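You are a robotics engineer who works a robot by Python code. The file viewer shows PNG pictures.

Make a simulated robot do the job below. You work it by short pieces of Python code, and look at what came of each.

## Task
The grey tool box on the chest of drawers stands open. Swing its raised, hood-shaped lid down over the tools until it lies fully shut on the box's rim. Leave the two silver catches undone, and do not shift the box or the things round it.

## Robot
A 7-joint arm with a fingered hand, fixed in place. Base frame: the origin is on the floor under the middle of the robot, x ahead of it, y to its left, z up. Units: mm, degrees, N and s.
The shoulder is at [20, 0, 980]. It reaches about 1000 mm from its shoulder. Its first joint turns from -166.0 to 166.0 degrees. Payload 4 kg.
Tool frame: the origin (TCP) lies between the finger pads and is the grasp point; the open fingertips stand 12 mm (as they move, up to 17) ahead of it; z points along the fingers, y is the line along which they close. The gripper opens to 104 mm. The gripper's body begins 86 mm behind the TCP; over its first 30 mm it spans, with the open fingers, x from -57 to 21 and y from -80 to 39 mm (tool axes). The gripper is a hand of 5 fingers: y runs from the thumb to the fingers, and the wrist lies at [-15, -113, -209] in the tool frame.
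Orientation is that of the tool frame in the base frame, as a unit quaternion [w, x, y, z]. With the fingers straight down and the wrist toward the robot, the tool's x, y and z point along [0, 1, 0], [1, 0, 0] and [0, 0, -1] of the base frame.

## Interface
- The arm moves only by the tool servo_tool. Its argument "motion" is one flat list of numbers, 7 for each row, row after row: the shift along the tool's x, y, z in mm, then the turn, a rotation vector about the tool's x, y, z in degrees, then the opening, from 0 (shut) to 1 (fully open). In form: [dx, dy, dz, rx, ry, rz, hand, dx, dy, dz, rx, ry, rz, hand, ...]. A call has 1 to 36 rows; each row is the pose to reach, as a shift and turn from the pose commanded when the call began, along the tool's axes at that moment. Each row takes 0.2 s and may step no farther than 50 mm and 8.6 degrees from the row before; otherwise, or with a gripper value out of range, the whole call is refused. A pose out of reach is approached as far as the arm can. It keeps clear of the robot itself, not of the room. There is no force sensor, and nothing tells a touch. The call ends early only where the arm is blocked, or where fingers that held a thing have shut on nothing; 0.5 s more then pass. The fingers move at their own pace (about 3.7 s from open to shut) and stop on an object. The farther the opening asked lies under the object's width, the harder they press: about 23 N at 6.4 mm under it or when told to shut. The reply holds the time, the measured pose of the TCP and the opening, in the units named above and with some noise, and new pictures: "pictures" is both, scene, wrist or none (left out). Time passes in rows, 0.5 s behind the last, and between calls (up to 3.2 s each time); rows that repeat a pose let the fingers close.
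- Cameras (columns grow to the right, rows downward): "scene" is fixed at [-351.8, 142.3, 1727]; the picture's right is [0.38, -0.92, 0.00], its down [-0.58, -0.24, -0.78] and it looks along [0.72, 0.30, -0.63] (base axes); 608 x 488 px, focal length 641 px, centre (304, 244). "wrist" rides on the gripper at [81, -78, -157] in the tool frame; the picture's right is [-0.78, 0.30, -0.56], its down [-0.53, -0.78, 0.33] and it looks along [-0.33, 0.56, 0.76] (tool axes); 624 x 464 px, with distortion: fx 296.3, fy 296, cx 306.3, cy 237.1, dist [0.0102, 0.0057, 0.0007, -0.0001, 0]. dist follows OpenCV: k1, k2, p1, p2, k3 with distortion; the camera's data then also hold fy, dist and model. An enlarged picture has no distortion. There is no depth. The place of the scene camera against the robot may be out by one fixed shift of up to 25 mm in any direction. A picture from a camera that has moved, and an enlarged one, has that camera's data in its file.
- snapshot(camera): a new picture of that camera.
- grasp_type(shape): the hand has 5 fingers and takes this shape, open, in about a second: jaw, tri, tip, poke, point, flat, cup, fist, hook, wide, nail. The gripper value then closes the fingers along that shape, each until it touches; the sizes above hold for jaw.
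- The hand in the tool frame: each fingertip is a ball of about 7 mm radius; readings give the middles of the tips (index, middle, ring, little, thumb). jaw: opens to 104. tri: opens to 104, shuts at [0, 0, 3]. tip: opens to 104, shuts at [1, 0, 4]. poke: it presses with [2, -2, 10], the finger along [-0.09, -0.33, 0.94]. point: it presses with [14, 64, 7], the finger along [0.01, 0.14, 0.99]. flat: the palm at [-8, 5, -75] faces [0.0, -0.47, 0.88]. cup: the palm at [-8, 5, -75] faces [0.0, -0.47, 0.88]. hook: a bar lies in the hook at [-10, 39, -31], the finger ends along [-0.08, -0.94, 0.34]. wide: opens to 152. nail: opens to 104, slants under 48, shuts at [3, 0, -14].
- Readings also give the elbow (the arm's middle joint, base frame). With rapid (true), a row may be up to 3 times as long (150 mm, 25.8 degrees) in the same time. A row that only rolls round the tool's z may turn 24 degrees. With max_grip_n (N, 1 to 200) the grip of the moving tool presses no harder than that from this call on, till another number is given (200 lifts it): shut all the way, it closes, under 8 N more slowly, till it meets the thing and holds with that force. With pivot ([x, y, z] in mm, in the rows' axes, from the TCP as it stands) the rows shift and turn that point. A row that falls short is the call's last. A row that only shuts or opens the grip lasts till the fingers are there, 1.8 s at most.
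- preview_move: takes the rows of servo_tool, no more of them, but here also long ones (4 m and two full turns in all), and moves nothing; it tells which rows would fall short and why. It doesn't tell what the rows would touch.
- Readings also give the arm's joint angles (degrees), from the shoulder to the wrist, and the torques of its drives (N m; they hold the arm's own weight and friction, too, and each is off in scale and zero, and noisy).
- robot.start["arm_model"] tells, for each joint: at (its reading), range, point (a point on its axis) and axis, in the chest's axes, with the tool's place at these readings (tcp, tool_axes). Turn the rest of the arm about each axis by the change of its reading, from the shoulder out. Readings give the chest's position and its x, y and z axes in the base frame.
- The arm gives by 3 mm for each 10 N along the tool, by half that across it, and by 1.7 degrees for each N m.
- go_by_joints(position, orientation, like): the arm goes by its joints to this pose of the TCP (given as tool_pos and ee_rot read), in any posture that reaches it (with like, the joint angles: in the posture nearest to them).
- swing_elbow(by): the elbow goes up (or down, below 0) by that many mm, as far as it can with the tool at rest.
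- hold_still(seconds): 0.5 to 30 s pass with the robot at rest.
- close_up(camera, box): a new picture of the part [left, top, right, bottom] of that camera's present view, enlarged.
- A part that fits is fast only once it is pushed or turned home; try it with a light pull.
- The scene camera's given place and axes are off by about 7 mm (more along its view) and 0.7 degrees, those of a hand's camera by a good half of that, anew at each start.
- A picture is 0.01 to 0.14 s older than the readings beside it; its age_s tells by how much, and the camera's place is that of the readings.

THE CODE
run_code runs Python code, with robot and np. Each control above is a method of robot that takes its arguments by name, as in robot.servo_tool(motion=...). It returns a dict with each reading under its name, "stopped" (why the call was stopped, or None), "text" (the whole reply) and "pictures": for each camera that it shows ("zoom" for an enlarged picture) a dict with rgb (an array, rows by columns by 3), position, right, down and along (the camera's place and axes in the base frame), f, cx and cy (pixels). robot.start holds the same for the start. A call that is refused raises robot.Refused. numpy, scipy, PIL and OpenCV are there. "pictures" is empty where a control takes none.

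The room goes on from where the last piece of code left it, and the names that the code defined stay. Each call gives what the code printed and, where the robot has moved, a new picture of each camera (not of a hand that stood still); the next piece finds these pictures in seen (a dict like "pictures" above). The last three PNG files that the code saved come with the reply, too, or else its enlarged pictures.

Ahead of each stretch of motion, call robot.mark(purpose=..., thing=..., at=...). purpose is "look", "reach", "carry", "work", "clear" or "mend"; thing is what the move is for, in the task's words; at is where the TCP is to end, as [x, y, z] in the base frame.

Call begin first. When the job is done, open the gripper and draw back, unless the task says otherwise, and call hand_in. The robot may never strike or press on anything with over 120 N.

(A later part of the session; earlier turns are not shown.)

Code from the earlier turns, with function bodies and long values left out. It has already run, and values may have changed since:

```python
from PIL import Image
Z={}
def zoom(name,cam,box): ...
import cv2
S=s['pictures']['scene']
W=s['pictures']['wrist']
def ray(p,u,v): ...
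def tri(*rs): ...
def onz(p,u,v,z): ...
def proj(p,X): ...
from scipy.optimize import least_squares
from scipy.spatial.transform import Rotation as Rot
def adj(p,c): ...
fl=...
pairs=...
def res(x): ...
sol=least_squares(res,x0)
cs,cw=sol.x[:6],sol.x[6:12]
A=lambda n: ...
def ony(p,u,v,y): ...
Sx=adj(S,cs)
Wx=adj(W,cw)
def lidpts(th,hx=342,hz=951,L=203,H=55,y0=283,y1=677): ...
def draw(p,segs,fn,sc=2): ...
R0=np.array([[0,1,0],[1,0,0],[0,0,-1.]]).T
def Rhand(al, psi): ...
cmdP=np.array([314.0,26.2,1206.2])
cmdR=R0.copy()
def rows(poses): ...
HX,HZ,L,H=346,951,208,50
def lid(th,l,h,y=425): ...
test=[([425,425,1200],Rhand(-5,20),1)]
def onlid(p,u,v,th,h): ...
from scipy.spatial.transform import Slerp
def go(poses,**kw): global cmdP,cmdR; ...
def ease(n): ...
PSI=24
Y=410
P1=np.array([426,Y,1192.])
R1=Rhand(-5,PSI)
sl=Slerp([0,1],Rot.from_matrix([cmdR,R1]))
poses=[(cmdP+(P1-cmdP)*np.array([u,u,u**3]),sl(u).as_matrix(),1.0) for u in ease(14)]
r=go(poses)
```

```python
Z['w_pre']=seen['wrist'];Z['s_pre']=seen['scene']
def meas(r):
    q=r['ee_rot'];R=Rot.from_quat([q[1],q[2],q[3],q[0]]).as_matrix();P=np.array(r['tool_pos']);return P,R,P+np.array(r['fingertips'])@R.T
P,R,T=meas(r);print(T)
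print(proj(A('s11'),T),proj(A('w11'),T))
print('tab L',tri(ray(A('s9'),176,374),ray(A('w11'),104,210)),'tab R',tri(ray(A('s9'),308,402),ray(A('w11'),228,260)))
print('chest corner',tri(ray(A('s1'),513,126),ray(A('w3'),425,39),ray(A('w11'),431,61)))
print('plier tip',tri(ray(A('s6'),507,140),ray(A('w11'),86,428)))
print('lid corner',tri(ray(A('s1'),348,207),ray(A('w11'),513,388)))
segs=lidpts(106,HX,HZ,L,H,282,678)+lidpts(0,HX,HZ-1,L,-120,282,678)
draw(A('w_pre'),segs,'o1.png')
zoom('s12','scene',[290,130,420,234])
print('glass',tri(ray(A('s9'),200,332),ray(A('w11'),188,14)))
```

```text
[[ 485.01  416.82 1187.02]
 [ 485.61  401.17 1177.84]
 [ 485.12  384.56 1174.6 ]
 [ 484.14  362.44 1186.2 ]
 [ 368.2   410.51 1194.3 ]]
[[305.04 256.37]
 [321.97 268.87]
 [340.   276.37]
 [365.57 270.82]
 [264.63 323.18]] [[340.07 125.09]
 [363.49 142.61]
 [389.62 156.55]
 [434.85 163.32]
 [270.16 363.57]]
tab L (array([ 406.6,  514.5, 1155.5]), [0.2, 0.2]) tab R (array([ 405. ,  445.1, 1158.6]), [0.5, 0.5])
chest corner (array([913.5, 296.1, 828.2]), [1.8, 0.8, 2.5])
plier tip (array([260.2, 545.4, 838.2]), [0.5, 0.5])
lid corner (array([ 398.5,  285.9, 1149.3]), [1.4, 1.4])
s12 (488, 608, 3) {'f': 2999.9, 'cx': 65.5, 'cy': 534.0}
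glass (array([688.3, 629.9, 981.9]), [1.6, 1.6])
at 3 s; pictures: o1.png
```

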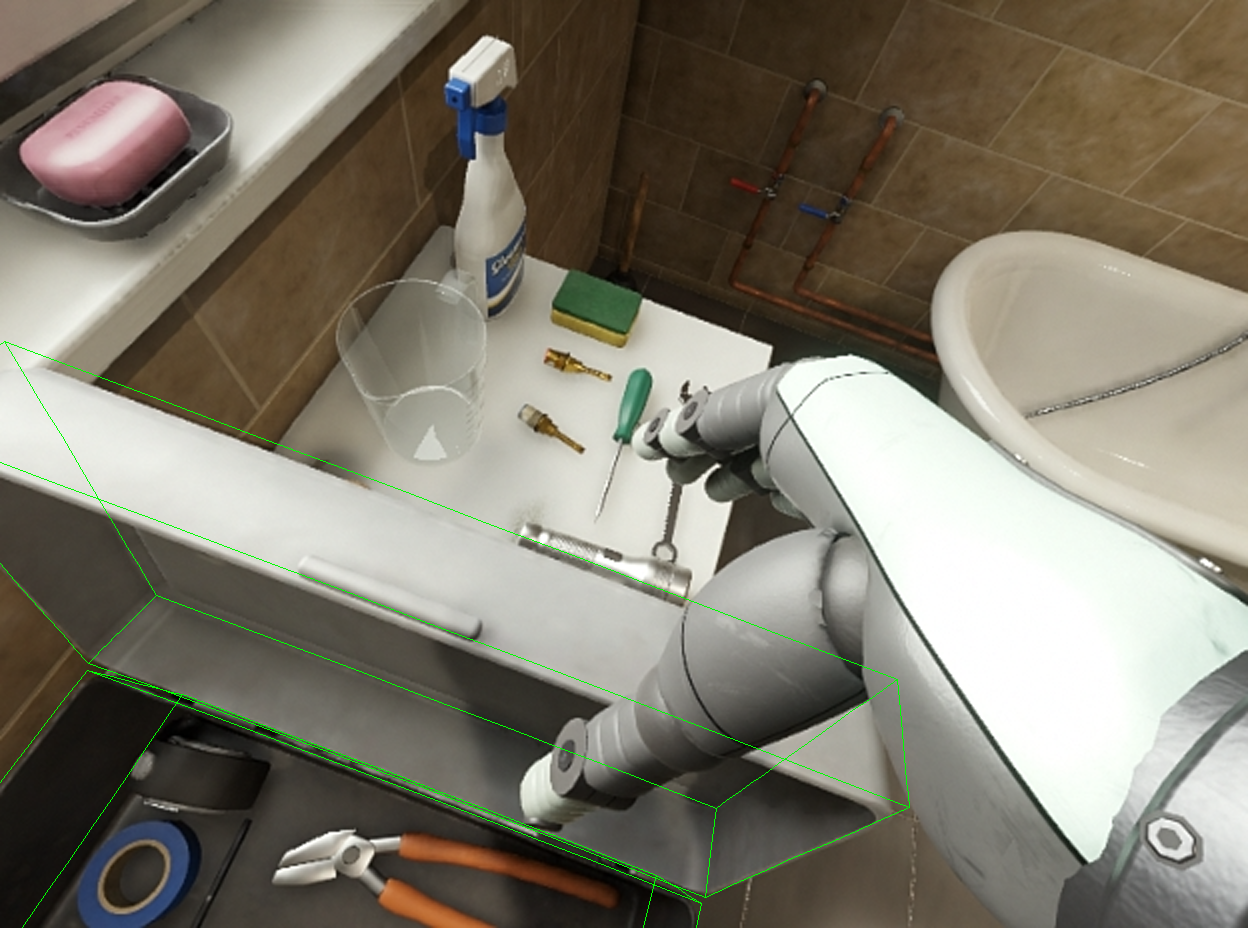

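```python
def ontool(p,u,v,x0):
    o,d=ray(p,u,v);o=R.T@(o-P);d=R.T@d;t=(x0-o[0])/d[0];return o+d*t,t
for n,uv,w in [('tip',(270,372),30),('IP',(300,352),62),('mid',(345,332),66),('bulge',(400,290),115),('b2',(450,258),125)]:
    X,t=ontool(A('w11'),*uv,1);print(n,X,'rad',w/2/413.7*t*0.85)
for n,uv in [('tip',(342,127)),('dip',(355,122)),('pip',(380,113)),('prox',(420,103)),('mcp',(450,100))]:
    print(n,ontool(A('w11'),*uv,8)[0])
# lid edges from this view
for uv in [(0,186),(150,238),(320,307),(420,349)]: print('rim',onz(A('w11'),*uv,1152))
for uv in [(0,105),(200,177),(370,243)]: print('back',onz(A('w11'),*uv,1138))
for uv in [(300,176),(500,222)]: print('rim s',onz(A('s4'),*uv,1152))
for uv in [(300,131),(500,177)]: print('back s',onz(A('s4'),*uv,1138))
Image.fromarray(Z['s12']['rgb']).save('a.png')
```

```text
tip [  1.   -62.26  -2.56] rad 5.3396943283082665
IP [  1.   -54.59 -18.97] rad 10.18285254218337
mid [  1.   -47.66 -41.86] rad 9.635038195220046
bulge [  1.   -35.58 -63.13] rad 15.256388674392694
b2 [  1.   -27.9  -80.22] rad 15.468984607976395
tip [ 8.   52.2  -3.92]
dip [  8.    49.58 -15.73]
pip [  8.    44.74 -35.61]
prox [  8.   35.8 -61.6]
mcp [  8.    28.11 -77.3 ]
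rim [ 400.06  568.51 1152.  ]
rim [ 402.46  487.56 1152.  ]
rim [ 400.6   393.76 1152.  ]
rim [ 398.88  339.09 1152.  ]
back [ 445.04  609.47 1138.  ]
back [ 447.38  483.34 1138.  ]
back [ 446.6   375.21 1138.  ]
rim s [ 398.83  603.53 1152.  ]
rim s [ 399.91  527.15 1152.  ]
back s [ 443.37  628.12 1138.  ]
back s [ 443.95  547.98 1138.  ]
at 3 s; pictures: a.png
```

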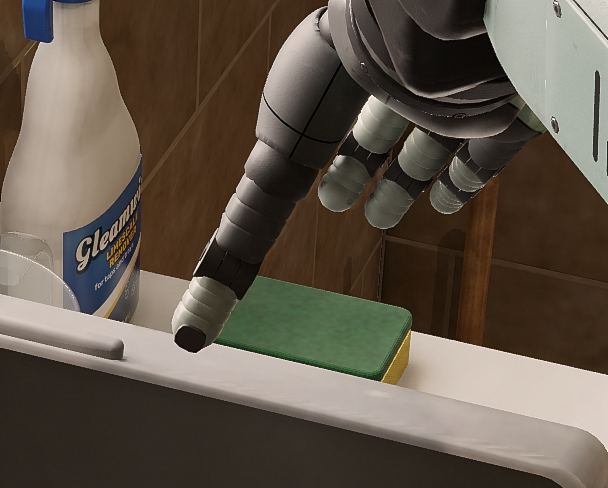

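```python
H=48
def seg_d(p,a,b):
    t=np.clip((p-a)@(b-a)/((b-a)@(b-a)),0,1);return np.linalg.norm(p-a-t*(b-a))
def hand2d(th,al,w,s_,gap):
    a=np.radians(al);ey=np.array([np.cos(a),np.sin(a)]);ed=np.array([np.sin(a),-np.cos(a)])
    tip=np.array([-(w/2+7.1),2.6]);base=np.array([-22,-92.]);t=(tip-base)/np.linalg.norm(tip-base);m=np.array([t[1],-t[0]])
    E=tip-s_*t+(8+gap)*m
    Ew=lid(th,L,0)[[0,2]];O=Ew-E[0]*ey-E[1]*ed
    ft=O+(w/2+7.3)*ey+11*ed;fb=O+31*ey-58*ed
    tt=np.radians(th);av=np.array([-np.cos(tt),np.sin(tt)]);nv=np.array([np.sin(tt),np.cos(tt)]);c=np.array([HX,HZ])
    g=1e9
    for u in np.linspace(0,1,30):
        q=ft+(fb-ft)*u-c;l,h=q@av,q@nv
        d=h-H if l<L else np.hypot(l-L,max(h-H,0))
        g=min(g,d-7-2*u)
    return O,g,O+tip[0]*ey+tip[1]*ed,(ft-c)@av
alf=lambda th: np.interp(th,[8,105],[45,-5])
for th in (105,95,85,75,65,55,45,35,25,15,8):
    print(th,round(alf(th),1),[ (w,round(hand2d(th,alf(th),w,20,0)[1],1)) for w in (62,66,70,74,78)],hand2d(th,alf(th),68,20,0))
O,g,_,_=hand2d(105,-5,68,20,5);print(O,g)
```

```text
105 -5.0 [(62, np.float64(8.3)), (66, np.float64(11.3)), (70, np.float64(14.3)), (74, np.float64(17.3)), (78, np.float64(20.2))] (array([ 427.68, 1134.  ]), np.float64(12.785213048402158), array([ 386.51, 1134.99]), np.float64(194.239833283236))
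95 0.2 [(62, np.float64(7.2)), (66, np.float64(10.1)), (70, np.float64(13.0)), (74, np.float64(15.9)), (78, np.float64(18.7))] (array([ 393.47, 1142.87]), np.float64(11.560894476091937), array([ 352.38, 1140.16]), np.float64(188.02871684682745))
85 5.3 [(62, np.float64(6.5)), (66, np.float64(9.3)), (70, np.float64(12.1)), (74, np.float64(14.8)), (78, np.float64(17.5))] (array([ 358.47, 1145.56]), np.float64(10.666140790488775), array([ 317.79, 1139.17]), np.float64(181.96034317671877))
75 10.5 [(62, np.float64(6.1)), (66, np.float64(8.7)), (70, np.float64(11.4)), (74, np.float64(14.1)), (78, np.float64(16.7))] (array([ 323.78, 1142.07]), np.float64(10.079531448936756), array([ 283.83, 1132.05]), np.float64(176.07808537207316))
65 15.6 [(62, np.float64(4.9)), (66, np.float64(8.5)), (70, np.float64(11.1)), (74, np.float64(13.7)), (78, np.float64(16.2))] (array([ 290.47, 1132.55]), np.float64(9.86730997891223), array([ 251.58, 1118.98]), np.float64(170.42398628735722))
55 20.8 [(62, np.float64(1.6)), (66, np.float64(5.2)), (70, np.float64(8.7)), (74, np.float64(12.3)), (78, np.float64(15.9))] (array([ 259.56, 1117.36]), np.float64(6.941502747881792), array([ 222.05, 1100.35]), np.float64(165.03845803520832))
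45 25.9 [(62, np.float64(-2.2)), (66, np.float64(1.3)), (70, np.float64(4.8)), (74, np.float64(8.4)), (78, np.float64(11.9))] (array([ 232.02, 1097.02]), np.float64(3.091321141947695), array([ 196.19, 1076.71]), np.float64(159.9599931448642))
35 31.1 [(62, np.float64(-6.3)), (66, np.float64(-2.9)), (70, np.float64(0.5)), (74, np.float64(4.0)), (78, np.float64(7.4))] (array([ 208.67, 1072.22]), np.float64(-1.1740624224298841), array([ 174.81, 1048.78]), np.float64(155.22488944062815))
25 36.2 [(62, np.float64(-10.8)), (66, np.float64(-7.5)), (70, np.float64(-4.2)), (74, np.float64(-0.9)), (78, np.float64(2.5))] (array([ 190.24, 1043.79]), np.float64(-5.824161539112723), array([ 158.62, 1017.39]), np.float64(150.86699060676818))
15 41.4 [(62, np.float64(-15.6)), (66, np.float64(-12.4)), (70, np.float64(-9.2)), (74, np.float64(-6.1)), (78, np.float64(-2.9))] (array([ 177.27, 1012.64]), np.float64(-10.825740085694527), array([148.15, 983.51]), np.float64(146.9174442931389))
8 45.0 [(62, np.float64(-19.1)), (66, np.float64(-16.0)), (70, np.float64(-13.0)), (74, np.float64(-9.9)), (78, np.float64(-6.9))] (array([171.65, 989.76]), np.float64(-14.516925530454792), array([144.42, 958.86]), np.float64(144.41097160553832))
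[ 422.88 1135.41] 8.155096432960892
at 3 s; pictures: none, as the robot has not moved
```

```python
O,_,_,_=hand2d(105,-5,66,22,5);P2=np.array([O[0],Y,O[1]])
robot.mark(purpose='reach',thing='lid of the grey tool box',at=[float(v) for v in P2])
n=7
poses=[(cmdP+(P2-cmdP)*u,R1,(104+(66-104)*(i+1)/n)/104) for i,u in enumerate(ease(n))]
r=go(poses,max_grip_n=8)
assert r['stopped'] is None and np.linalg.norm(np.array(r['tool_pos'])-P2)<4
poses=[]
for th in [104,101,97,92.5,88,83.5,79,75,71,67,63,60,58]:
    O,g,_,_=hand2d(th,alf(th),66,22,np.interp(th,[90,105],[0,5]))
    poses.append((np.array([O[0],Y,O[1]]),Rhand(alf(th),PSI),66/104))
robot.mark(purpose='work',thing='lid of the grey tool box',at=[float(v) for v in poses[-1][0]])
r=go(poses)
zoom('s13','scene',[110,130,470,488])
zoom('w13','wrist',[150,130,450,460])
```

```text
time: 5.2
tool_pos: [422.4, 407.8, 1133.9]
ee_rot: [-0.178, 0.697, 0.685, 0.117]
width: 66.2
shape: jaw
fingertips: [[6.1, 40.1, 3.9], [-10.4, 41.1, 4.5], [-27.1, 41.4, -0.4], [-42.5, 43.0, -11.8], [0.1, -41.5, 2.7]]
joint angles: [-66.1, 9.1, -23.8, 85.8, -5.6, 47.9, 55.3]
joint torques: [0.46, -12.85, -1.0, -9.89, -0.12, -0.89, -0.07]
elbow: [43.0, 56.3, 1354.0]
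joints allow a turn about the tool's z of: [90.0, -170.0]
chest position: [-0.2, 0.4, 980.2]
chest axes: [[1.0, 0.0, 0.0], [0.0, 1.0, 0.0], [0.0, 0.0, 1.0]]
time: 8.4
tool_pos: [267.4, 411.3, 1121.5]
ee_rot: [-0.03, 0.659, 0.704, 0.263]
width: 65.8
shape: jaw
fingertips: [[6.1, 40.1, 3.9], [-10.9, 40.2, 3.8], [-27.1, 41.4, -0.4], [-42.4, 40.1, -11.9], [-0.2, -41.5, 3.1]]
joint angles: [-81.1, -7.0, -4.8, 112.1, -65.1, 52.1, 113.2]
joint torques: [0.36, -6.95, -0.19, -9.78, -1.16, -0.04, 0.02]
elbow: [12.9, -47.0, 1355.7]
joints allow a turn about the tool's z of: [110.0, -50.0]
chest position: [-0.2, 0.4, 980.2]
chest axes: [[1.0, 0.0, 0.0], [0.0, 1.0, 0.0], [0.0, 0.0, 1.0]]
s13 (488, 608, 3) {'f': 874.3, 'cx': 323.1, 'cy': 155.4}
w13 (458, 624, 3) {'f': 413.7, 'cx': 320.6, 'cy': 149.5}
at 8 s; pictures: scene, wrist, 031_zoom.png, 032_zoom.png
```

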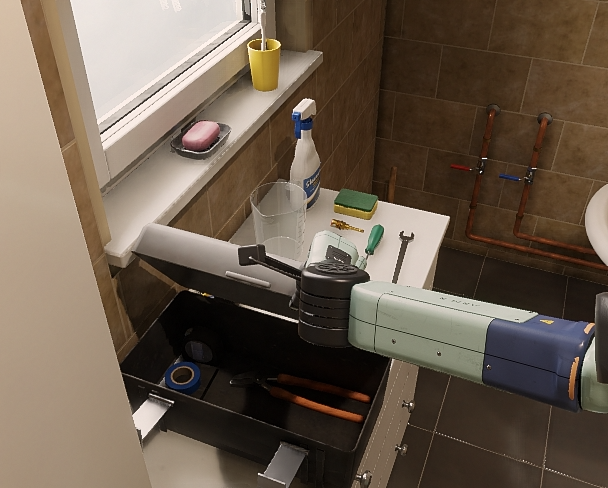

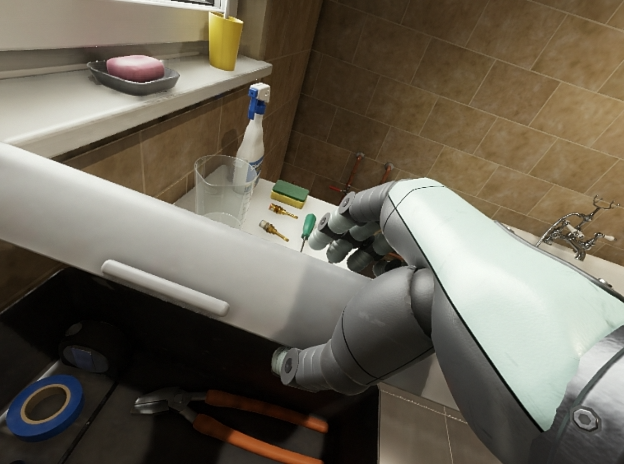

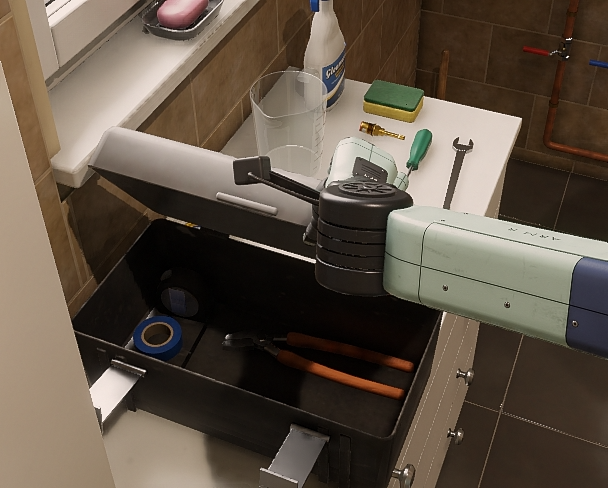

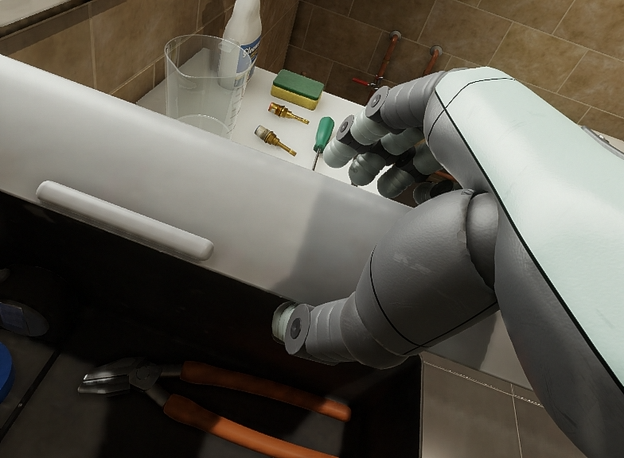

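```python
P,R,T=meas(r);print(T)
tl=tri(ray(A('s13'),217,195),ray(A('w13'),38,187));tr=tri(ray(A('s13'),277,211),ray(A('w13'),212,251));print(tl,tr)
def pol(X): return np.hypot(X[0]-HX,X[2]-HZ),np.degrees(np.arctan2(X[2]-HZ,HX-X[0]))
print(pol(tl[0]),pol(tr[0]),'before',pol([406.6,0,1155.5]),pol([405,0,1158.6]))
print([pol(ony(A('w13'),*uv,y)) for uv,y in [((38,187),514.5),((212,251),445)]],[pol(ony(A('s13'),*uv,y)) for uv,y in [((217,195),514.5),((277,211),445)]])
print('tips polar',[pol(t) for t in T])
for n,uv in [('tip',(287,322)),('IP',(308,332)),('mid',(350,332)),('bulge',(405,290))]:
    X,t=ontool(A('w13'),*uv,1);print(n,X,pol(P+R@X))
for th in (56,58,60):
    print(th,proj(A('w13'),[lid(th,L,0,y) for y in (400,450,520)]).ravel(),proj(A('w13'),[lid(th,L,H,y) for y in (400,450,520)]).ravel())
zoom('w14','wrist',[230,190,410,410])
draw(A('w13'),lidpts(57,HX,HZ,L,H,282,678)+lidpts(0,HX,HZ-1,L,-120,282,678),'o1.png')
draw(A('s13'),lidpts(57,HX,HZ,L,H,282,678)+lidpts(0,HX,HZ-1,L,-120,282,678),'o2.png')
Image.fromarray(Z['w14']['rgb']).save('a.png')
```

```text
[[ 305.64  418.18 1133.78]
 [ 307.91  402.64 1127.29]
 [ 309.86  386.13 1125.  ]
 [ 307.11  367.47 1128.51]
 [ 229.21  412.68 1105.03]]
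(array([ 220.9,  507. , 1141.7]), [1.1, 1.1]) (array([ 222.8,  442.5, 1140.4]), [1.7, 1.7])
(np.float64(228.07126079363883), np.float64(56.734957214595035)) (np.float64(225.9437983216181), np.float64(56.95699699829105)) before (np.float64(213.28996694640844), np.float64(106.50626923782256)) (np.float64(215.82112964211814), np.float64(105.86517019283238))
[(np.float64(213.6534171487932), np.float64(56.66416343858838)), (np.float64(217.1000517392778), np.float64(56.728523169714364))] [(np.float64(212.81185048363537), np.float64(57.75227636353633)), (np.float64(215.41080385067858), np.float64(57.870353117153144))]
tips polar [(np.float64(187.18610940829183), np.float64(77.54789751950668)), (np.float64(180.35976497005424), np.float64(77.80651940162369)), (np.float64(177.7129170393436), np.float64(78.26610817910053)), (np.float64(181.7168202768503), np.float64(77.64381689057373)), (np.float64(193.3022576484919), np.float64(52.828669978328364))]
tip [  1.   -44.81  -6.12] (np.float64(202.79082615801406), np.float64(52.70536818939124))
IP [  1.   -48.47 -23.51] (np.float64(219.0335463284723), np.float64(53.061872179168745))
mid [  1.   -48.34 -47.42] (np.float64(239.89617446443188), np.float64(54.65330075092823))
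bulge [  1.   -36.68 -67.83] (np.float64(255.10549068067397), np.float64(58.316370512058775))
56 [323.02 301.24 200.04 255.24  28.9  191.23] [360.85 185.83 248.86 144.24  92.94  86.34]
58 [329.17 282.34 208.08 237.1   39.56 174.14] [365.08 171.33 255.64 130.72 103.26  74.18]
60 [335.04 264.07 215.96 219.63  50.21 157.78] [368.95 157.78 262.08 118.16 113.25  62.98]
w14 (458, 624, 3) {'f': 619.5, 'cx': 283.3, 'cy': 98.4}
at 8 s; pictures: o1.png, o2.png, a.png
```

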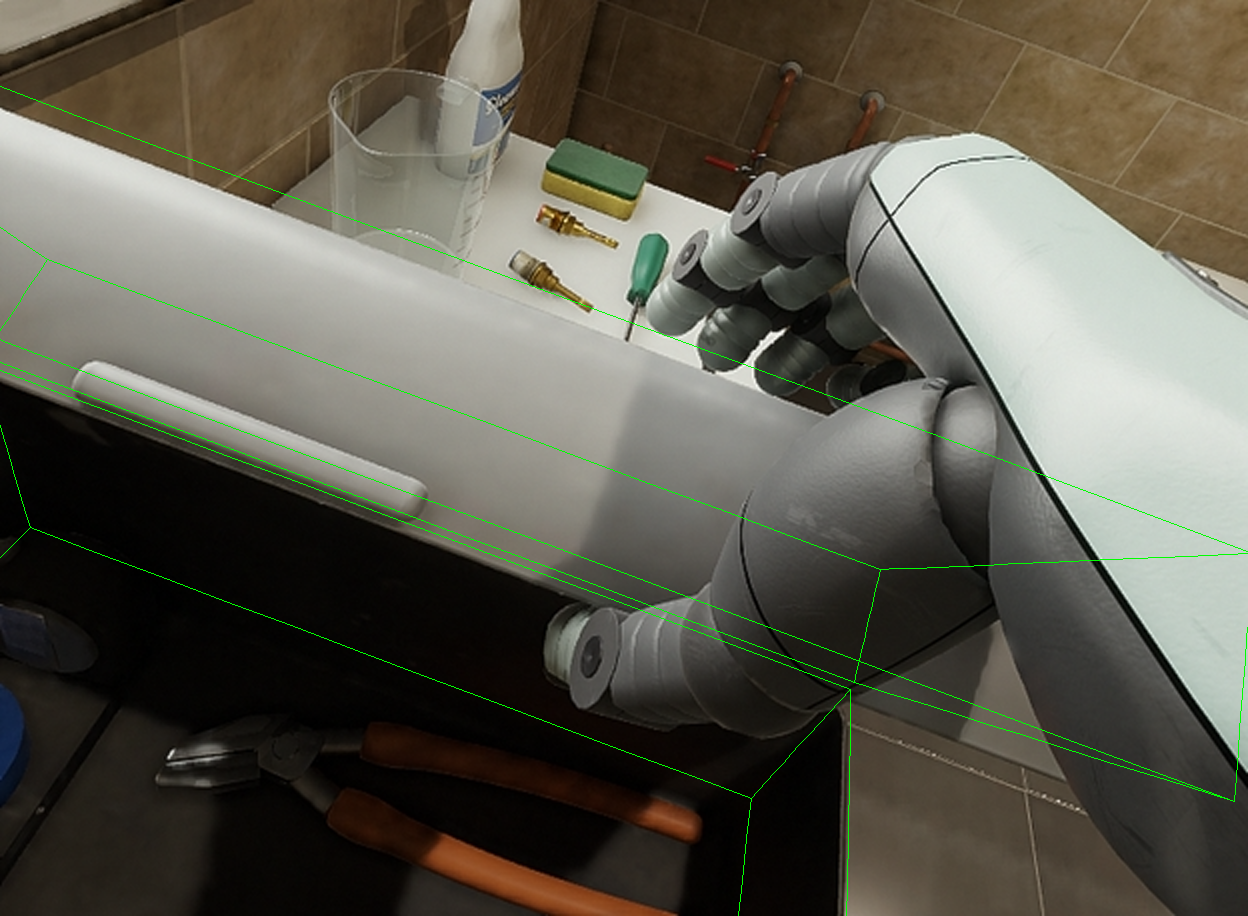

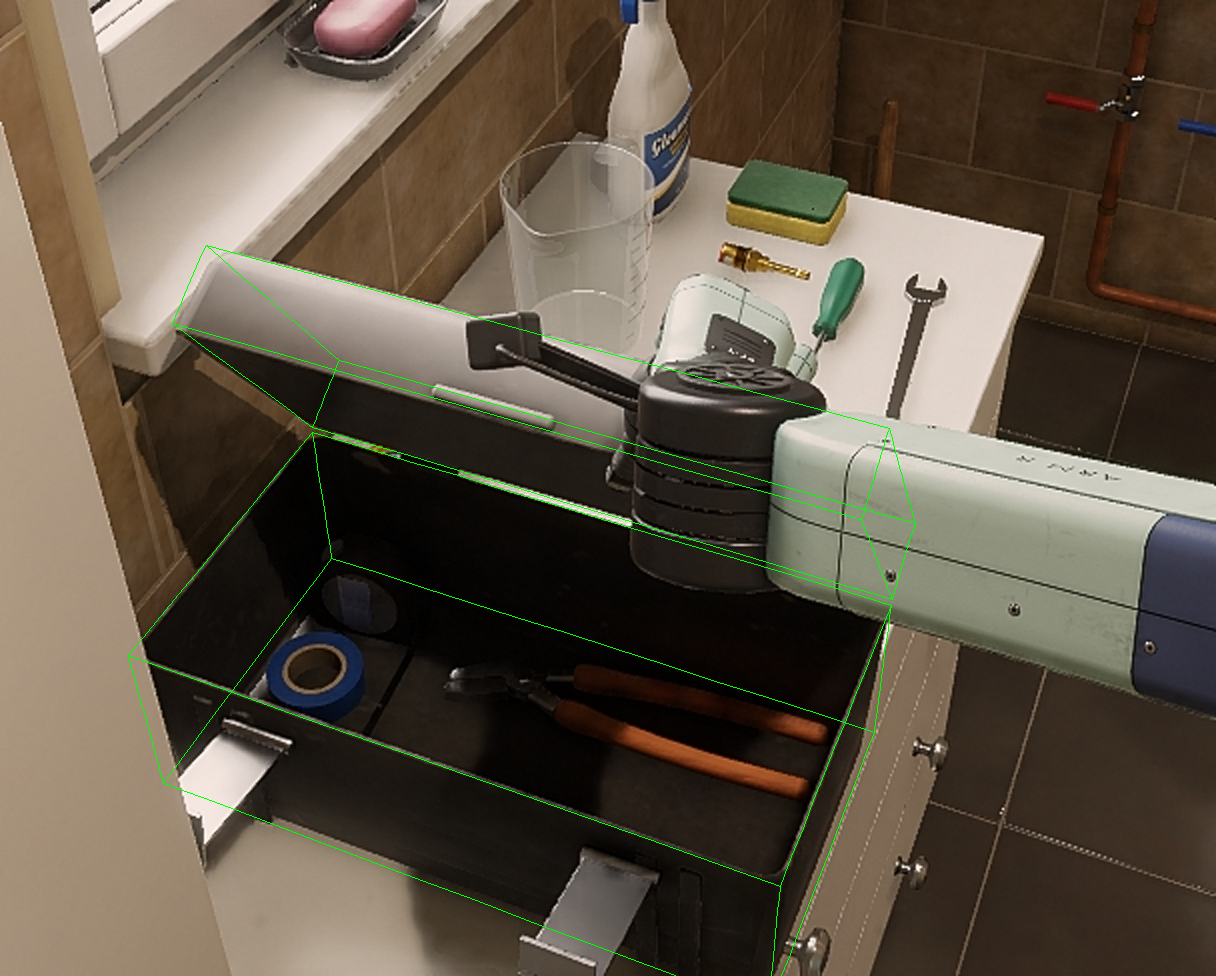

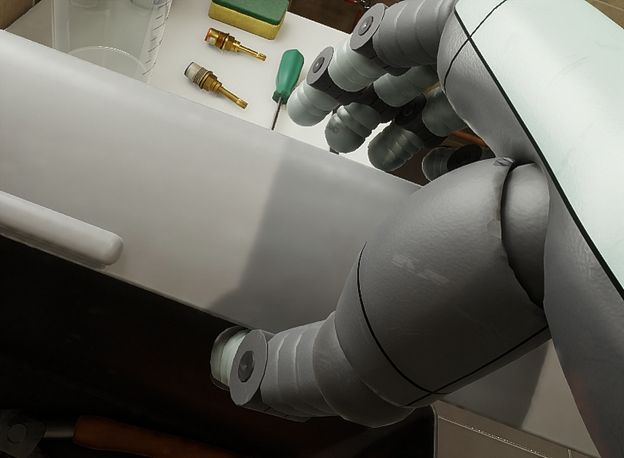

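```python
Z['w_mid']=seen['wrist']
def bright(n,fn,g=0.5,sc=2):
    im=(255*(Z[n]['rgb']/255.)**g).astype(np.uint8)
    Image.fromarray(cv2.resize(im,None,fx=sc,fy=sc,interpolation=cv2.INTER_CUBIC)).save(fn)
bright('w_mid','a.png');bright('w_pre','b.png')
zoom('s14','scene',[110,270,400,488]);bright('s14','c.png')
```

```text
s14 (488, 608, 3) {'f': 1344.8, 'cx': 406.7, 'cy': -23.6}
at 8 s; pictures: a.png, b.png, c.png
```

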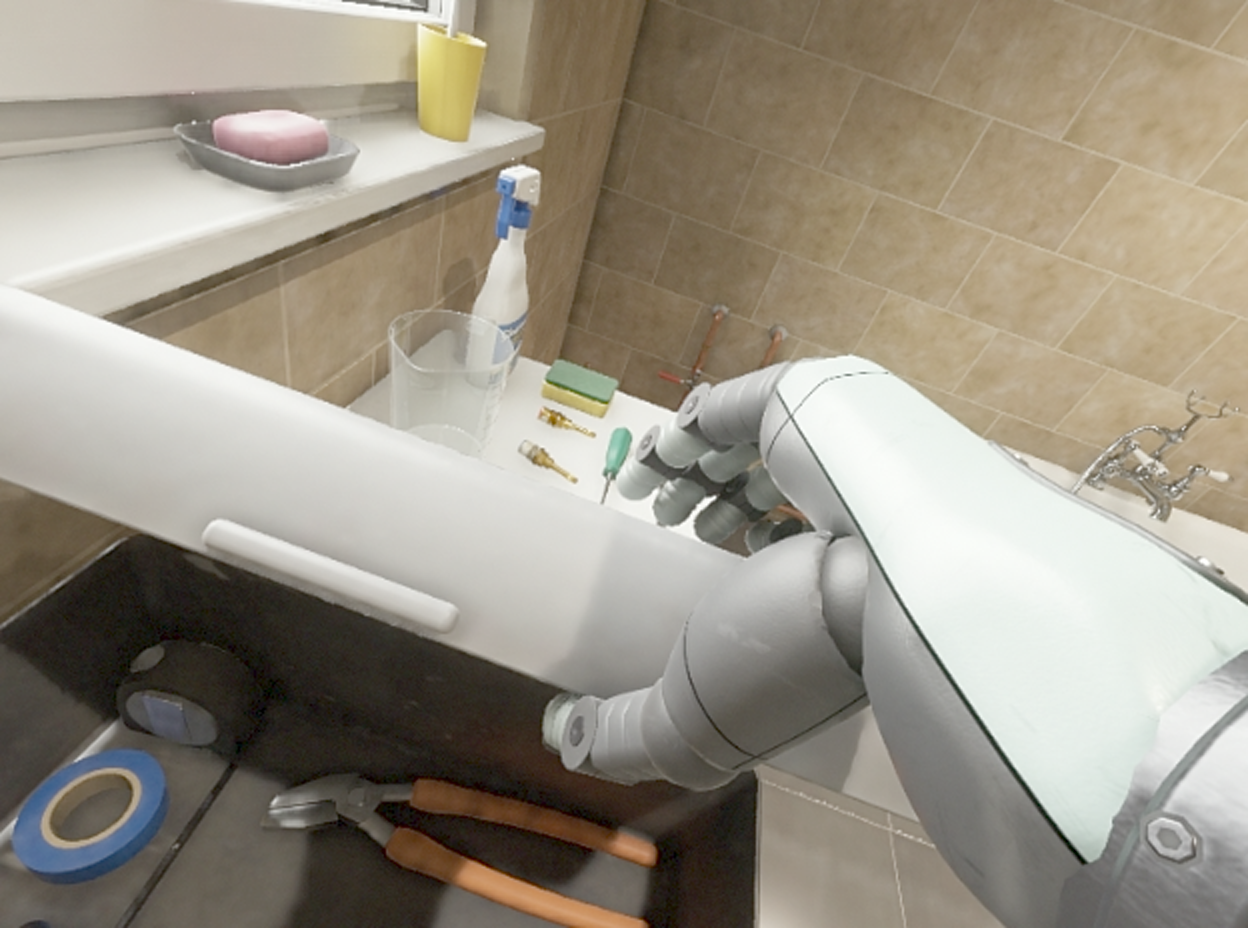

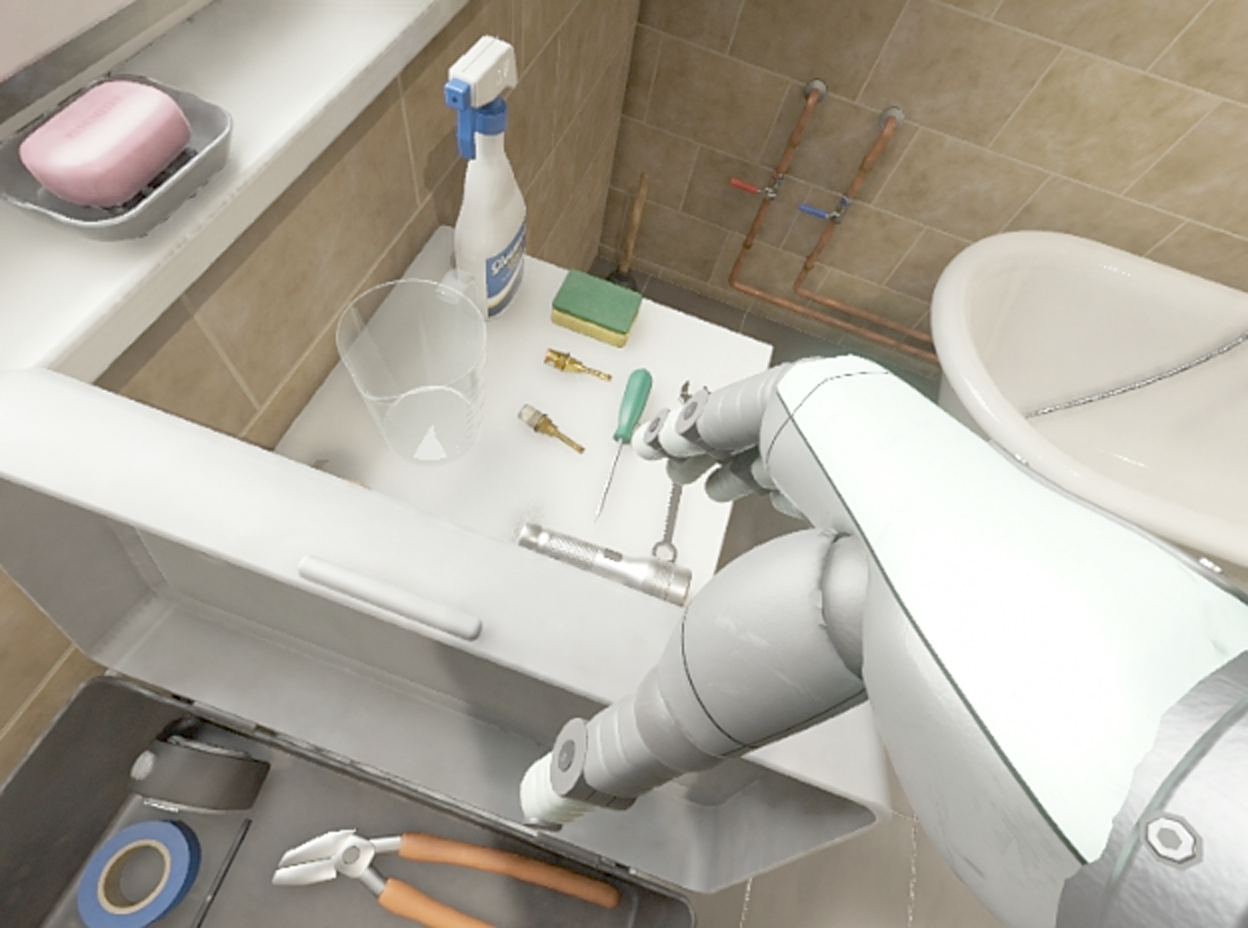

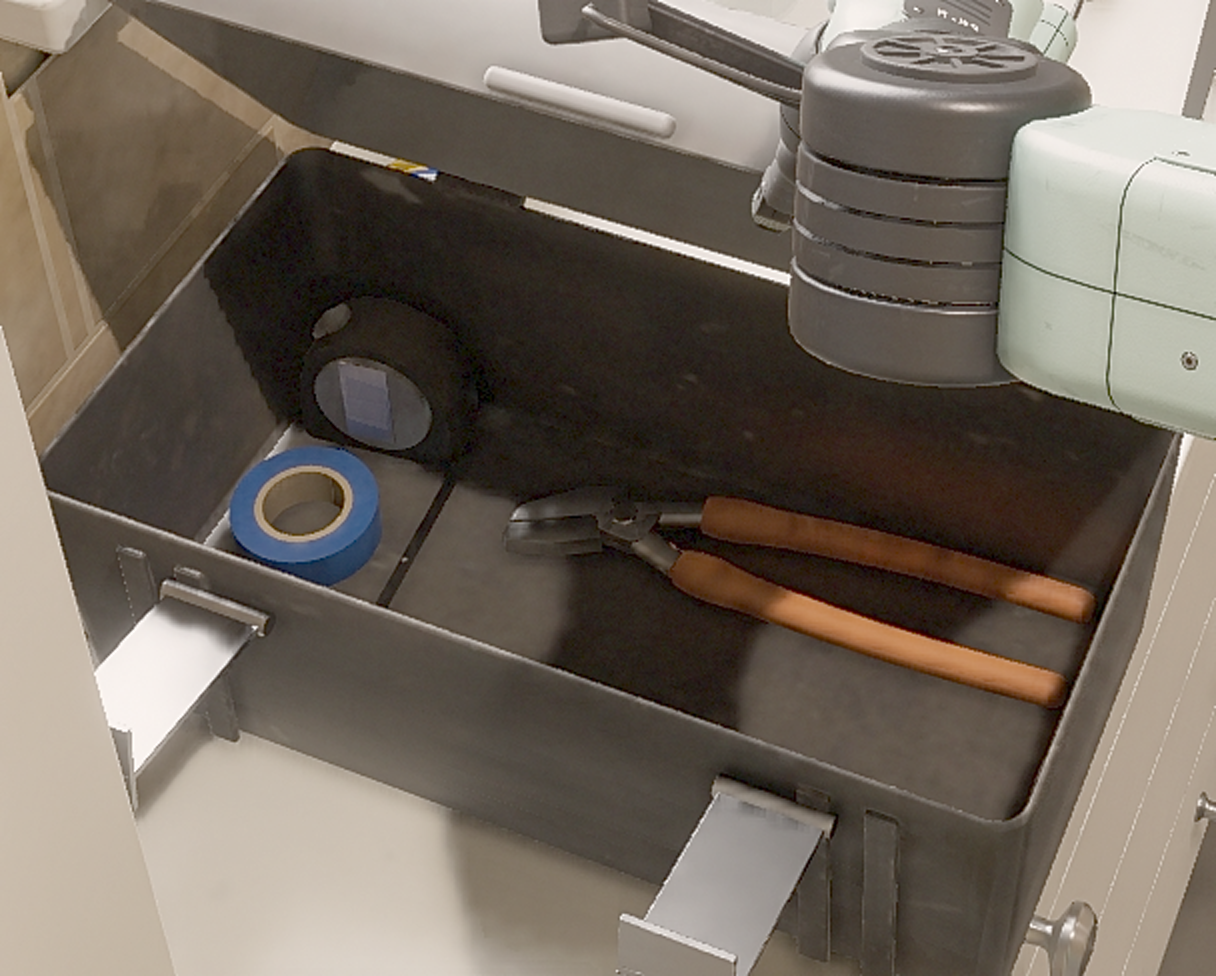

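```python
def adjc(p,c):
    M=np.stack([p['right'],p['down'],p['along']],1)
    return adj(p,np.r_[M@c[:3],M@c[3:6]])
h2=lambda n,u,v:(n,(u-0.5)/2,(v-0.5)/2)
tracks=[list(p) for p in pairs]
tracks[0].append(h2('w_pre',772,346))
tracks[6]+=[h2('w_pre',731,181),h2('w_mid',659,374)]
tracks[7]+=[h2('w_pre',801,207)]
tracks[8]+=[h2('w_pre',892,117),h2('w_mid',779,332)]
tracks+=[[('s6',314,103),h2('w_pre',136,873),h2('w_mid',91,808)],
 [('s6',514,119),h2('w_pre',279,869),h2('w_mid',270,812)],
 [h2('s14',704,519),h2('w_pre',401,845),h2('w_mid',412,795)],
 [h2('s14',1093,607),h2('w_pre',619,897),h2('w_mid',657,856)],
 [('s5',341,291),h2('w_pre',143,766),h2('w_mid',147,658)],
 [('s9',239,124),h2('w_pre',454,96),h2('w_mid',503,186)],
 [('s9',176,374),('w11',104,210)],[('s9',308,402),('w11',228,260)]]
known=[(('s12',337,196),[485.61,401.17,1177.84]),(('s12',383,212),[485.12,384.56,1174.6]),(('s12',446,198),[484.14,362.44,1186.2]),(('s12',194,329),[368.2,410.51,1194.3]),
 (('w14',305,108),T[0]),(('w14',345,133),T[1]),(('w14',386,153),T[2]),(h2('s14',772,209),T[4])]
# rim lines: L (left), R (right), F (front), B(back)
lines=[('L',h2('w_mid',0,625)),('L',h2('w_mid',110,549)),('R',h2('w_mid',759,790)),('R',h2('w_mid',759,920)),('L',h2('w_pre',0,793)),('L',h2('w_pre',80,689)),
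 ('L',('s5',57,424)),('L',('s5',290,138)),('R',('s3',460,290)),('R',('s3',572,10)),('R',('s2',335,350)),('F',('s3',0,181)),('F',('s3',380,318)),('F',('s6',70,98)),('F',('s6',600,281)),
 ('B',('s2',10,212)),('B',('s2',280,292)),('B',('s5',600,201)),('B',h2('w_pre',150,686)),('B',h2('w_pre',660,885))]
Xi=[tri(*[ray(A(o[0]),*o[1:]) for o in t])[0] for t in tracks]
def res2(x):
    cs_,cw_=x[:6],x[6:12]; gx,gy,gp,ga=x[12:16]; xf,xb,yr,yl,zr,ya=x[16:22]; Pn=x[22:].reshape(-1,3)
    C={n:(adj(Z[n],cs_) if n[0]=='s' else adjc(Z[n],cw_)) for n in Z}
    r_=list(cs_[:3]/12)+list(cs_[3:]/0.45)+list(cw_[:3]/2.5)+list(cw_[3:]/0.25)
    for i,j,c,n,u,v in fl:
        X=np.array([gx+gp*(i*np.cos(ga)-j*np.sin(ga)),gy+gp*(i*np.sin(ga)+j*np.cos(ga)),0])
        r_+=list((proj(C[n],X)[0]-[u,v])/2)
    sig=lambda n: max(1,Z[n]['f']*(0.0008 if n[0]=='s' else 0.003))
    for t,X in zip(tracks,Pn):
        for n,u,v in t: r_+=list((proj(C[n],X)[0]-[u,v])/sig(n))
    for (n,u,v),X in known: r_+=list((proj(C[n],X)[0]-[u,v])/4)
    Ry=Rot.from_euler('z',ya).as_matrix();c0=np.array([240,480,0])
    for k,(n,u,v) in lines:
        a,d={'L':([240,yl,zr],[1,0,0]),'R':([240,yr,zr],[1,0,0]),'F':([xf,480,zr],[0,1,0]),'B':([xb,480,zr],[0,1,0])}[k]
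        a=Ry@(np.array(a)-c0)+c0;d=Ry@d;o,dr=ray(C[n],u,v);nn=np.cross(d,dr);r_.append((a-o)@nn/np.linalg.norm(nn)/1.2)
    return np.array(r_)
so2=least_squares(res2,np.r_[cs,np.zeros(6),sol.x[12:16],138,342,282,678,950,0,np.ravel(Xi)],loss='soft_l1')
print(so2.cost,so2.x[:22]);print(np.sqrt(np.diag(np.linalg.inv(so2.jac.T@so2.jac)))[:22]);print(so2.x[22:].reshape(-1,3));print(so2.fun[-35:])
cs2,cw2=so2.x[:6],so2.x[6:12]
A=lambda n: adj(Z[n],cs2) if n[0]=='s' else adjc(Z[n],cw2)
print(tri(ray(A('s13'),217,195),ray(A('w13'),38,187)),tri(ray(A('s13'),277,211),ray(A('w13'),212,251)))
zr=so2.x[20]
print([onz(A(p),u,v,zr+1) for p,u,v in [('s2',165,250),('s2',60,221),('s5',442,152),('s5',526,174)]])
```

```text
13.898824888921705 [-12.86  14.84   4.47  -0.02  -0.37  -0.34  -2.77  -1.57   4.52   0.02  -0.41  -0.05 248.71 230.4  333.48  -0.   139.23 346.77 284.74 684.41 941.
  -0.  ]
[3.62 3.87 3.34 0.19 0.18 0.17 1.1  0.94 2.11 0.16 0.22 0.12 4.1  4.25 1.   0.   2.12 1.75 1.22 1.97 1.61 0.  ]
[[ 923.14  301.29  818.26]
 [ 697.67  286.17  718.09]
 [ 697.49  309.64  717.62]
 [ 700.91  286.87  545.61]
 [ 705.44  289.98  355.24]
 [ 699.07  288.48  169.93]
 [1768.27  423.67  448.43]
 [1745.02  242.76  463.05]
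 [1850.99  138.61  662.72]
 [1854.83  138.3   235.46]
 [1824.62  318.65  256.55]
 [ 240.51  633.98  840.49]
 [ 267.87  549.87  837.75]
 [ 304.82  478.15  830.75]
 [ 323.24  311.13  831.28]
 [ 302.31  650.08  885.94]
 [ 787.08  646.23 1078.85]
 [ 409.27  520.43 1148.88]
 [ 407.58  450.22 1151.93]]
[-0.55 -0.02  0.11  0.25  0.09  0.42 -0.08 -0.32 -0.1  -0.82  0.13 -0.33 -0.41  0.   -0.02 -0.74  0.22 -0.9   0.13  1.09  0.65 -0.24 -1.09  0.44
  0.71 -0.54  0.11 -0.35 -0.54  0.95 -0.03  0.16  0.12  0.36 -0.62]
(array([ 232.5,  519.4, 1126.4]), [0.4, 0.4]) (array([ 232.5,  449.9, 1127.4]), [0.1, 0.1])
[array([349.32, 354.  , 942.  ]), array([348.35, 393.44, 942.  ]), array([347.38, 618.64, 942.  ]), array([349.01, 578.14, 942.  ])]
at 8 s; pictures: none, as the robot has not moved
```

```python
HX,HZ,L,H=349,942.5,210,46
def pose_from_tip(x,z,al,w,y=Y):
    R_=Rhand(al,PSI);return (np.array([x,y+1.1,z])-R_@np.array([0,-(w/2+8.3-(w-66)/38*1.2),2.8]),R_,w/104)
tip0=cmdP+cmdR@[0,-41.3,2.8];r0,b0=pol(tip0);print(tip0,r0,b0)
al0=alf(58);bE=4.2
sp=np.array([1.5,3,4,4,4,4,4,4,4,4,3.6,3,2.4,1.6,0.9]);us=np.cumsum(sp)/sp.sum()
poses=[]
for u in us:
    b=b0+(bE-b0)*u;rr=np.interp(u,[0,0.5,1],[r0,199,201]);al=al0+(47-al0)*u;w=66+(84-66)*max(0,(u-0.3)/0.7)
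    x,z=HX-rr*np.cos(np.radians(b)),HZ+rr*np.sin(np.radians(b))
    ps=pose_from_tip(x,z,al,w);poses.append(ps)
    f=ps[0]+ps[1]@[-27,w/2+8,0];rf,bf=pol(f);th=b+np.interp(u,[0,1],[2.7,3.7])
    print(round(b,1),round(x),round(z),round(al),round(w),ps[0],'finger l,h',round(rf*np.cos(np.radians(bf-th))),round(rf*np.sin(np.radians(bf-th))),'cam',ps[0]+ps[1]@[81,-78,-157],'wr',ps[0]+ps[1]@[-15,-113,-209])
out=[pose_from_tip(125,952,47,90)]
print(robot.preview_move(motion=rows(poses+out))['text'])
```

```text
[ 229.93  411.14 1104.11] 200.73572798720647 53.61700924213841
52.1 226 1101 20 66 [ 263.59  409.96 1117.34] finger l,h 171 68 cam [ 129.74  420.1  1256.18] wr [  93.97  311.25 1252.1 ]
49.0 217 1094 22 66 [ 254.86  409.96 1111.45] finger l,h 169 67 cam [ 116.87  420.1  1246.17] wr [  81.24  311.25 1241.  ]
44.9 207 1084 24 66 [ 243.8   409.96 1102.9 ] finger l,h 166 66 cam [ 100.48  420.1  1231.94] wr [  65.09  311.25 1225.34]
40.7 198 1073 26 66 [ 233.44  409.96 1093.63] finger l,h 164 64 cam [  85.03  420.1  1216.77] wr [  49.93  311.25 1208.75]
36.6 189 1062 29 67 [ 224.3   409.96 1083.93] finger l,h 161 64 cam [  71.03  420.1  1200.98] wr [  36.28  311.25 1191.55]
32.5 181 1050 31 69 [ 216.33  409.96 1073.9 ] finger l,h 157 64 cam [  58.46  420.1  1184.66] wr [  24.12  311.25 1173.83]
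28.4 174 1037 33 71 [ 209.09  409.96 1063.42] finger l,h 154 65 cam [  46.88  420.1  1167.72] wr [  13.    311.25 1155.51]
24.3 167 1024 36 74 [ 202.17  409.96 1052.72] finger l,h 151 65 cam [  35.87  420.1  1150.38] wr [   2.52  311.25 1136.82]
20.2 162 1011 38 76 [ 196.06  409.96 1041.58] finger l,h 148 65 cam [  25.96  420.1  1132.45] wr [  -6.82  311.25 1117.54]
16.0 157 998 40 78 [ 190.79  409.96 1030.05] finger l,h 145 65 cam [  17.16  420.1  1113.97] wr [ -14.99  311.25 1097.76]
12.3 153 985 42 80 [ 186.8   409.96 1019.4 ] finger l,h 143 65 cam [  10.23  420.1  1096.95] wr [ -21.31  311.25 1079.58]
9.2 151 975 44 81 [ 184.02  409.96 1010.35] finger l,h 140 64 cam [   5.19  420.1  1082.53] wr [ -25.81  311.25 1064.21]
6.8 150 966 46 83 [ 182.17  409.96 1003.03] finger l,h 138 64 cam [   1.64  420.1  1070.85] wr [ -28.91  311.25 1051.78]
5.1 149 960 46 84 [181.11 409.96 998.11] finger l,h 137 64 cam [  -0.49  420.1  1063.01] wr [ -30.72  311.25 1043.45]
4.2 149 957 47 84 [180.59 409.96 995.34] finger l,h 136 64 cam [  -1.6   420.1  1058.58] wr [ -31.66  311.25 1038.75]
every row is in reach
fingertips at the last pose, as now bent (base frame): [[187.0, 417.0, 1021.0], [192.0, 402.0, 1016.0], [195.0, 385.0, 1015.0], [190.0, 367.0, 1018.0], [132.0, 411.0, 960.0]]
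at 8 s; pictures: scene, wrist
```

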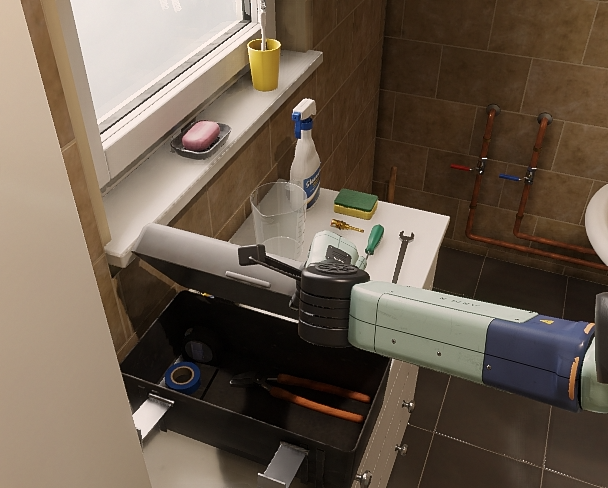

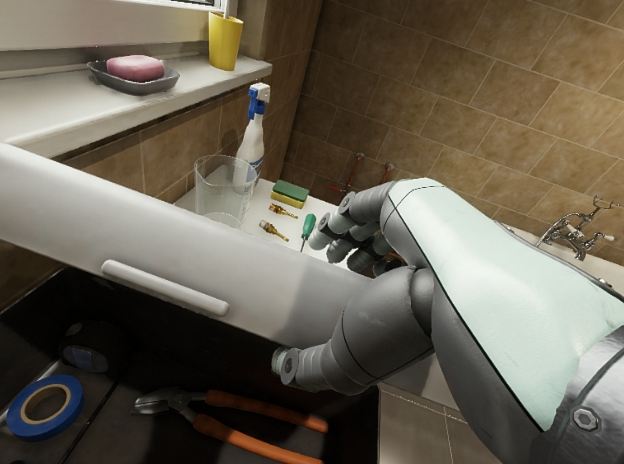

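```python
ws=[66,66,66,66,66,70,70,74,77.4,77.4,80.8,80.8,84.2,84.2,84.2]
poses=[(p,R_,w/104) for (p,R_,_),w in zip(poses,ws)]
robot.mark(purpose='work',thing='lid of the grey tool box',at=[float(v) for v in poses[-1][0]])
r=go(poses)
P,R,T=meas(r);print(T)
zoom('s15','scene',[100,230,420,488])
zoom('w15','wrist',[120,190,420,464])
```

```text
time: 11.9
tool_pos: [178.5, 411.4, 995.2]
ee_rot: [0.141, 0.576, 0.693, 0.411]
width: 84.5
shape: jaw
fingertips: [[5.4, 50.8, 4.2], [-11.8, 49.3, 4.5], [-27.8, 50.7, 0.1], [-41.8, 49.0, -14.2], [1.2, -49.5, 3.5]]
joint angles: [-94.6, 14.7, 5.8, 129.9, -96.1, 83.4, 160.7]
joint torques: [2.0, -12.38, -2.15, -6.22, -1.13, 1.71, 0.0]
elbow: [10.3, 94.9, 1349.2]
joints allow a turn about the tool's z of: [20.0, -140.0]
chest position: [-0.3, 0.4, 980.2]
chest axes: [[1.0, 0.0, 0.0001], [0.0, 1.0, 0.0], [-0.0001, 0.0, 1.0]]
[[ 214.34  418.01 1031.24]
 [ 218.63  402.42 1025.18]
 [ 221.4   386.02 1024.5 ]
 [ 214.85  367.41 1028.27]
 [ 146.73  413.95  957.15]]
s15 (488, 608, 3) {'f': 1213.2, 'cx': 387.2, 'cy': 26.5}
w15 (458, 624, 3) {'f': 499.3, 'cx': 372.5, 'cy': 79.3}
at 12 s; pictures: scene, wrist, 039_zoom.png, 040_zoom.png
```

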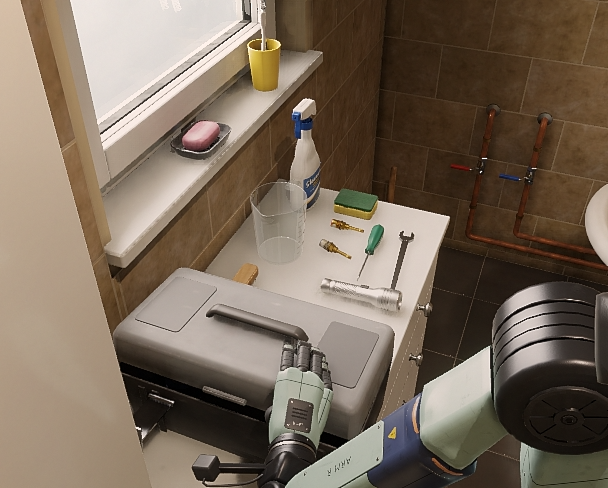

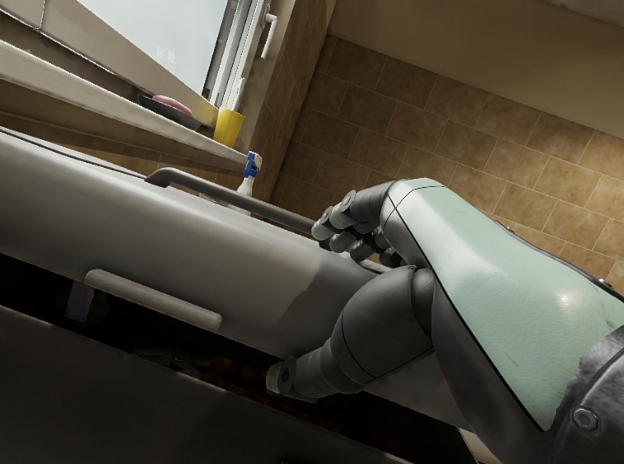

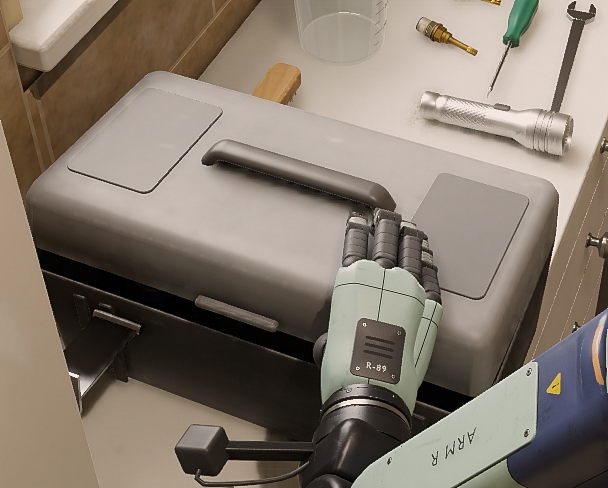

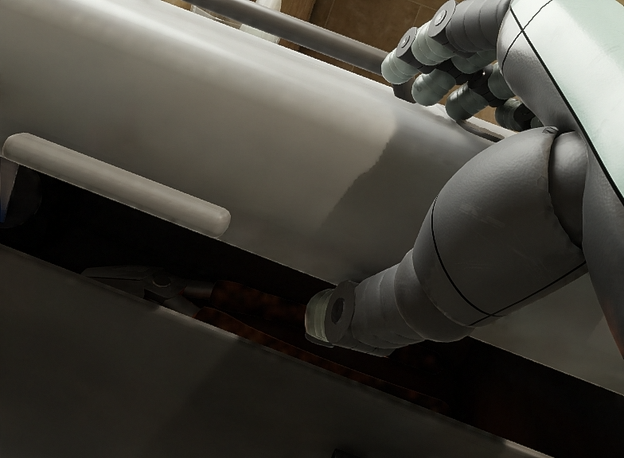

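```python
def onx(p,u,v,x):
    o,d=ray(p,u,v); return o+d*(x-o[0])/d[0]
print('rim',[onx(A('w15'),*uv,139.5) for uv in [(0,245),(240,338),(520,446)]])
print('lid edge',[onx(A('w15'),*uv,140.5) for uv in [(250,253),(320,279),(560,366)]])
print('thumb px',proj(A('w15'),T[4]), 'thumb bottom',onx(A('w15'),325,347,145))
bright('w15','a.png')
```

```text
rim [array([139.5 , 517.52, 944.56]), array([139.5 , 436.73, 944.35]), array([139.5 , 343.64, 944.26])]
lid edge [array([140.5 , 442.77, 971.9 ]), array([140.5 , 420.  , 972.14]), array([140.5 , 342.88, 973.63])]
thumb px [[325.54 315.24]] thumb bottom [145.   410.52 947.78]
at 12 s; pictures: a.png
```

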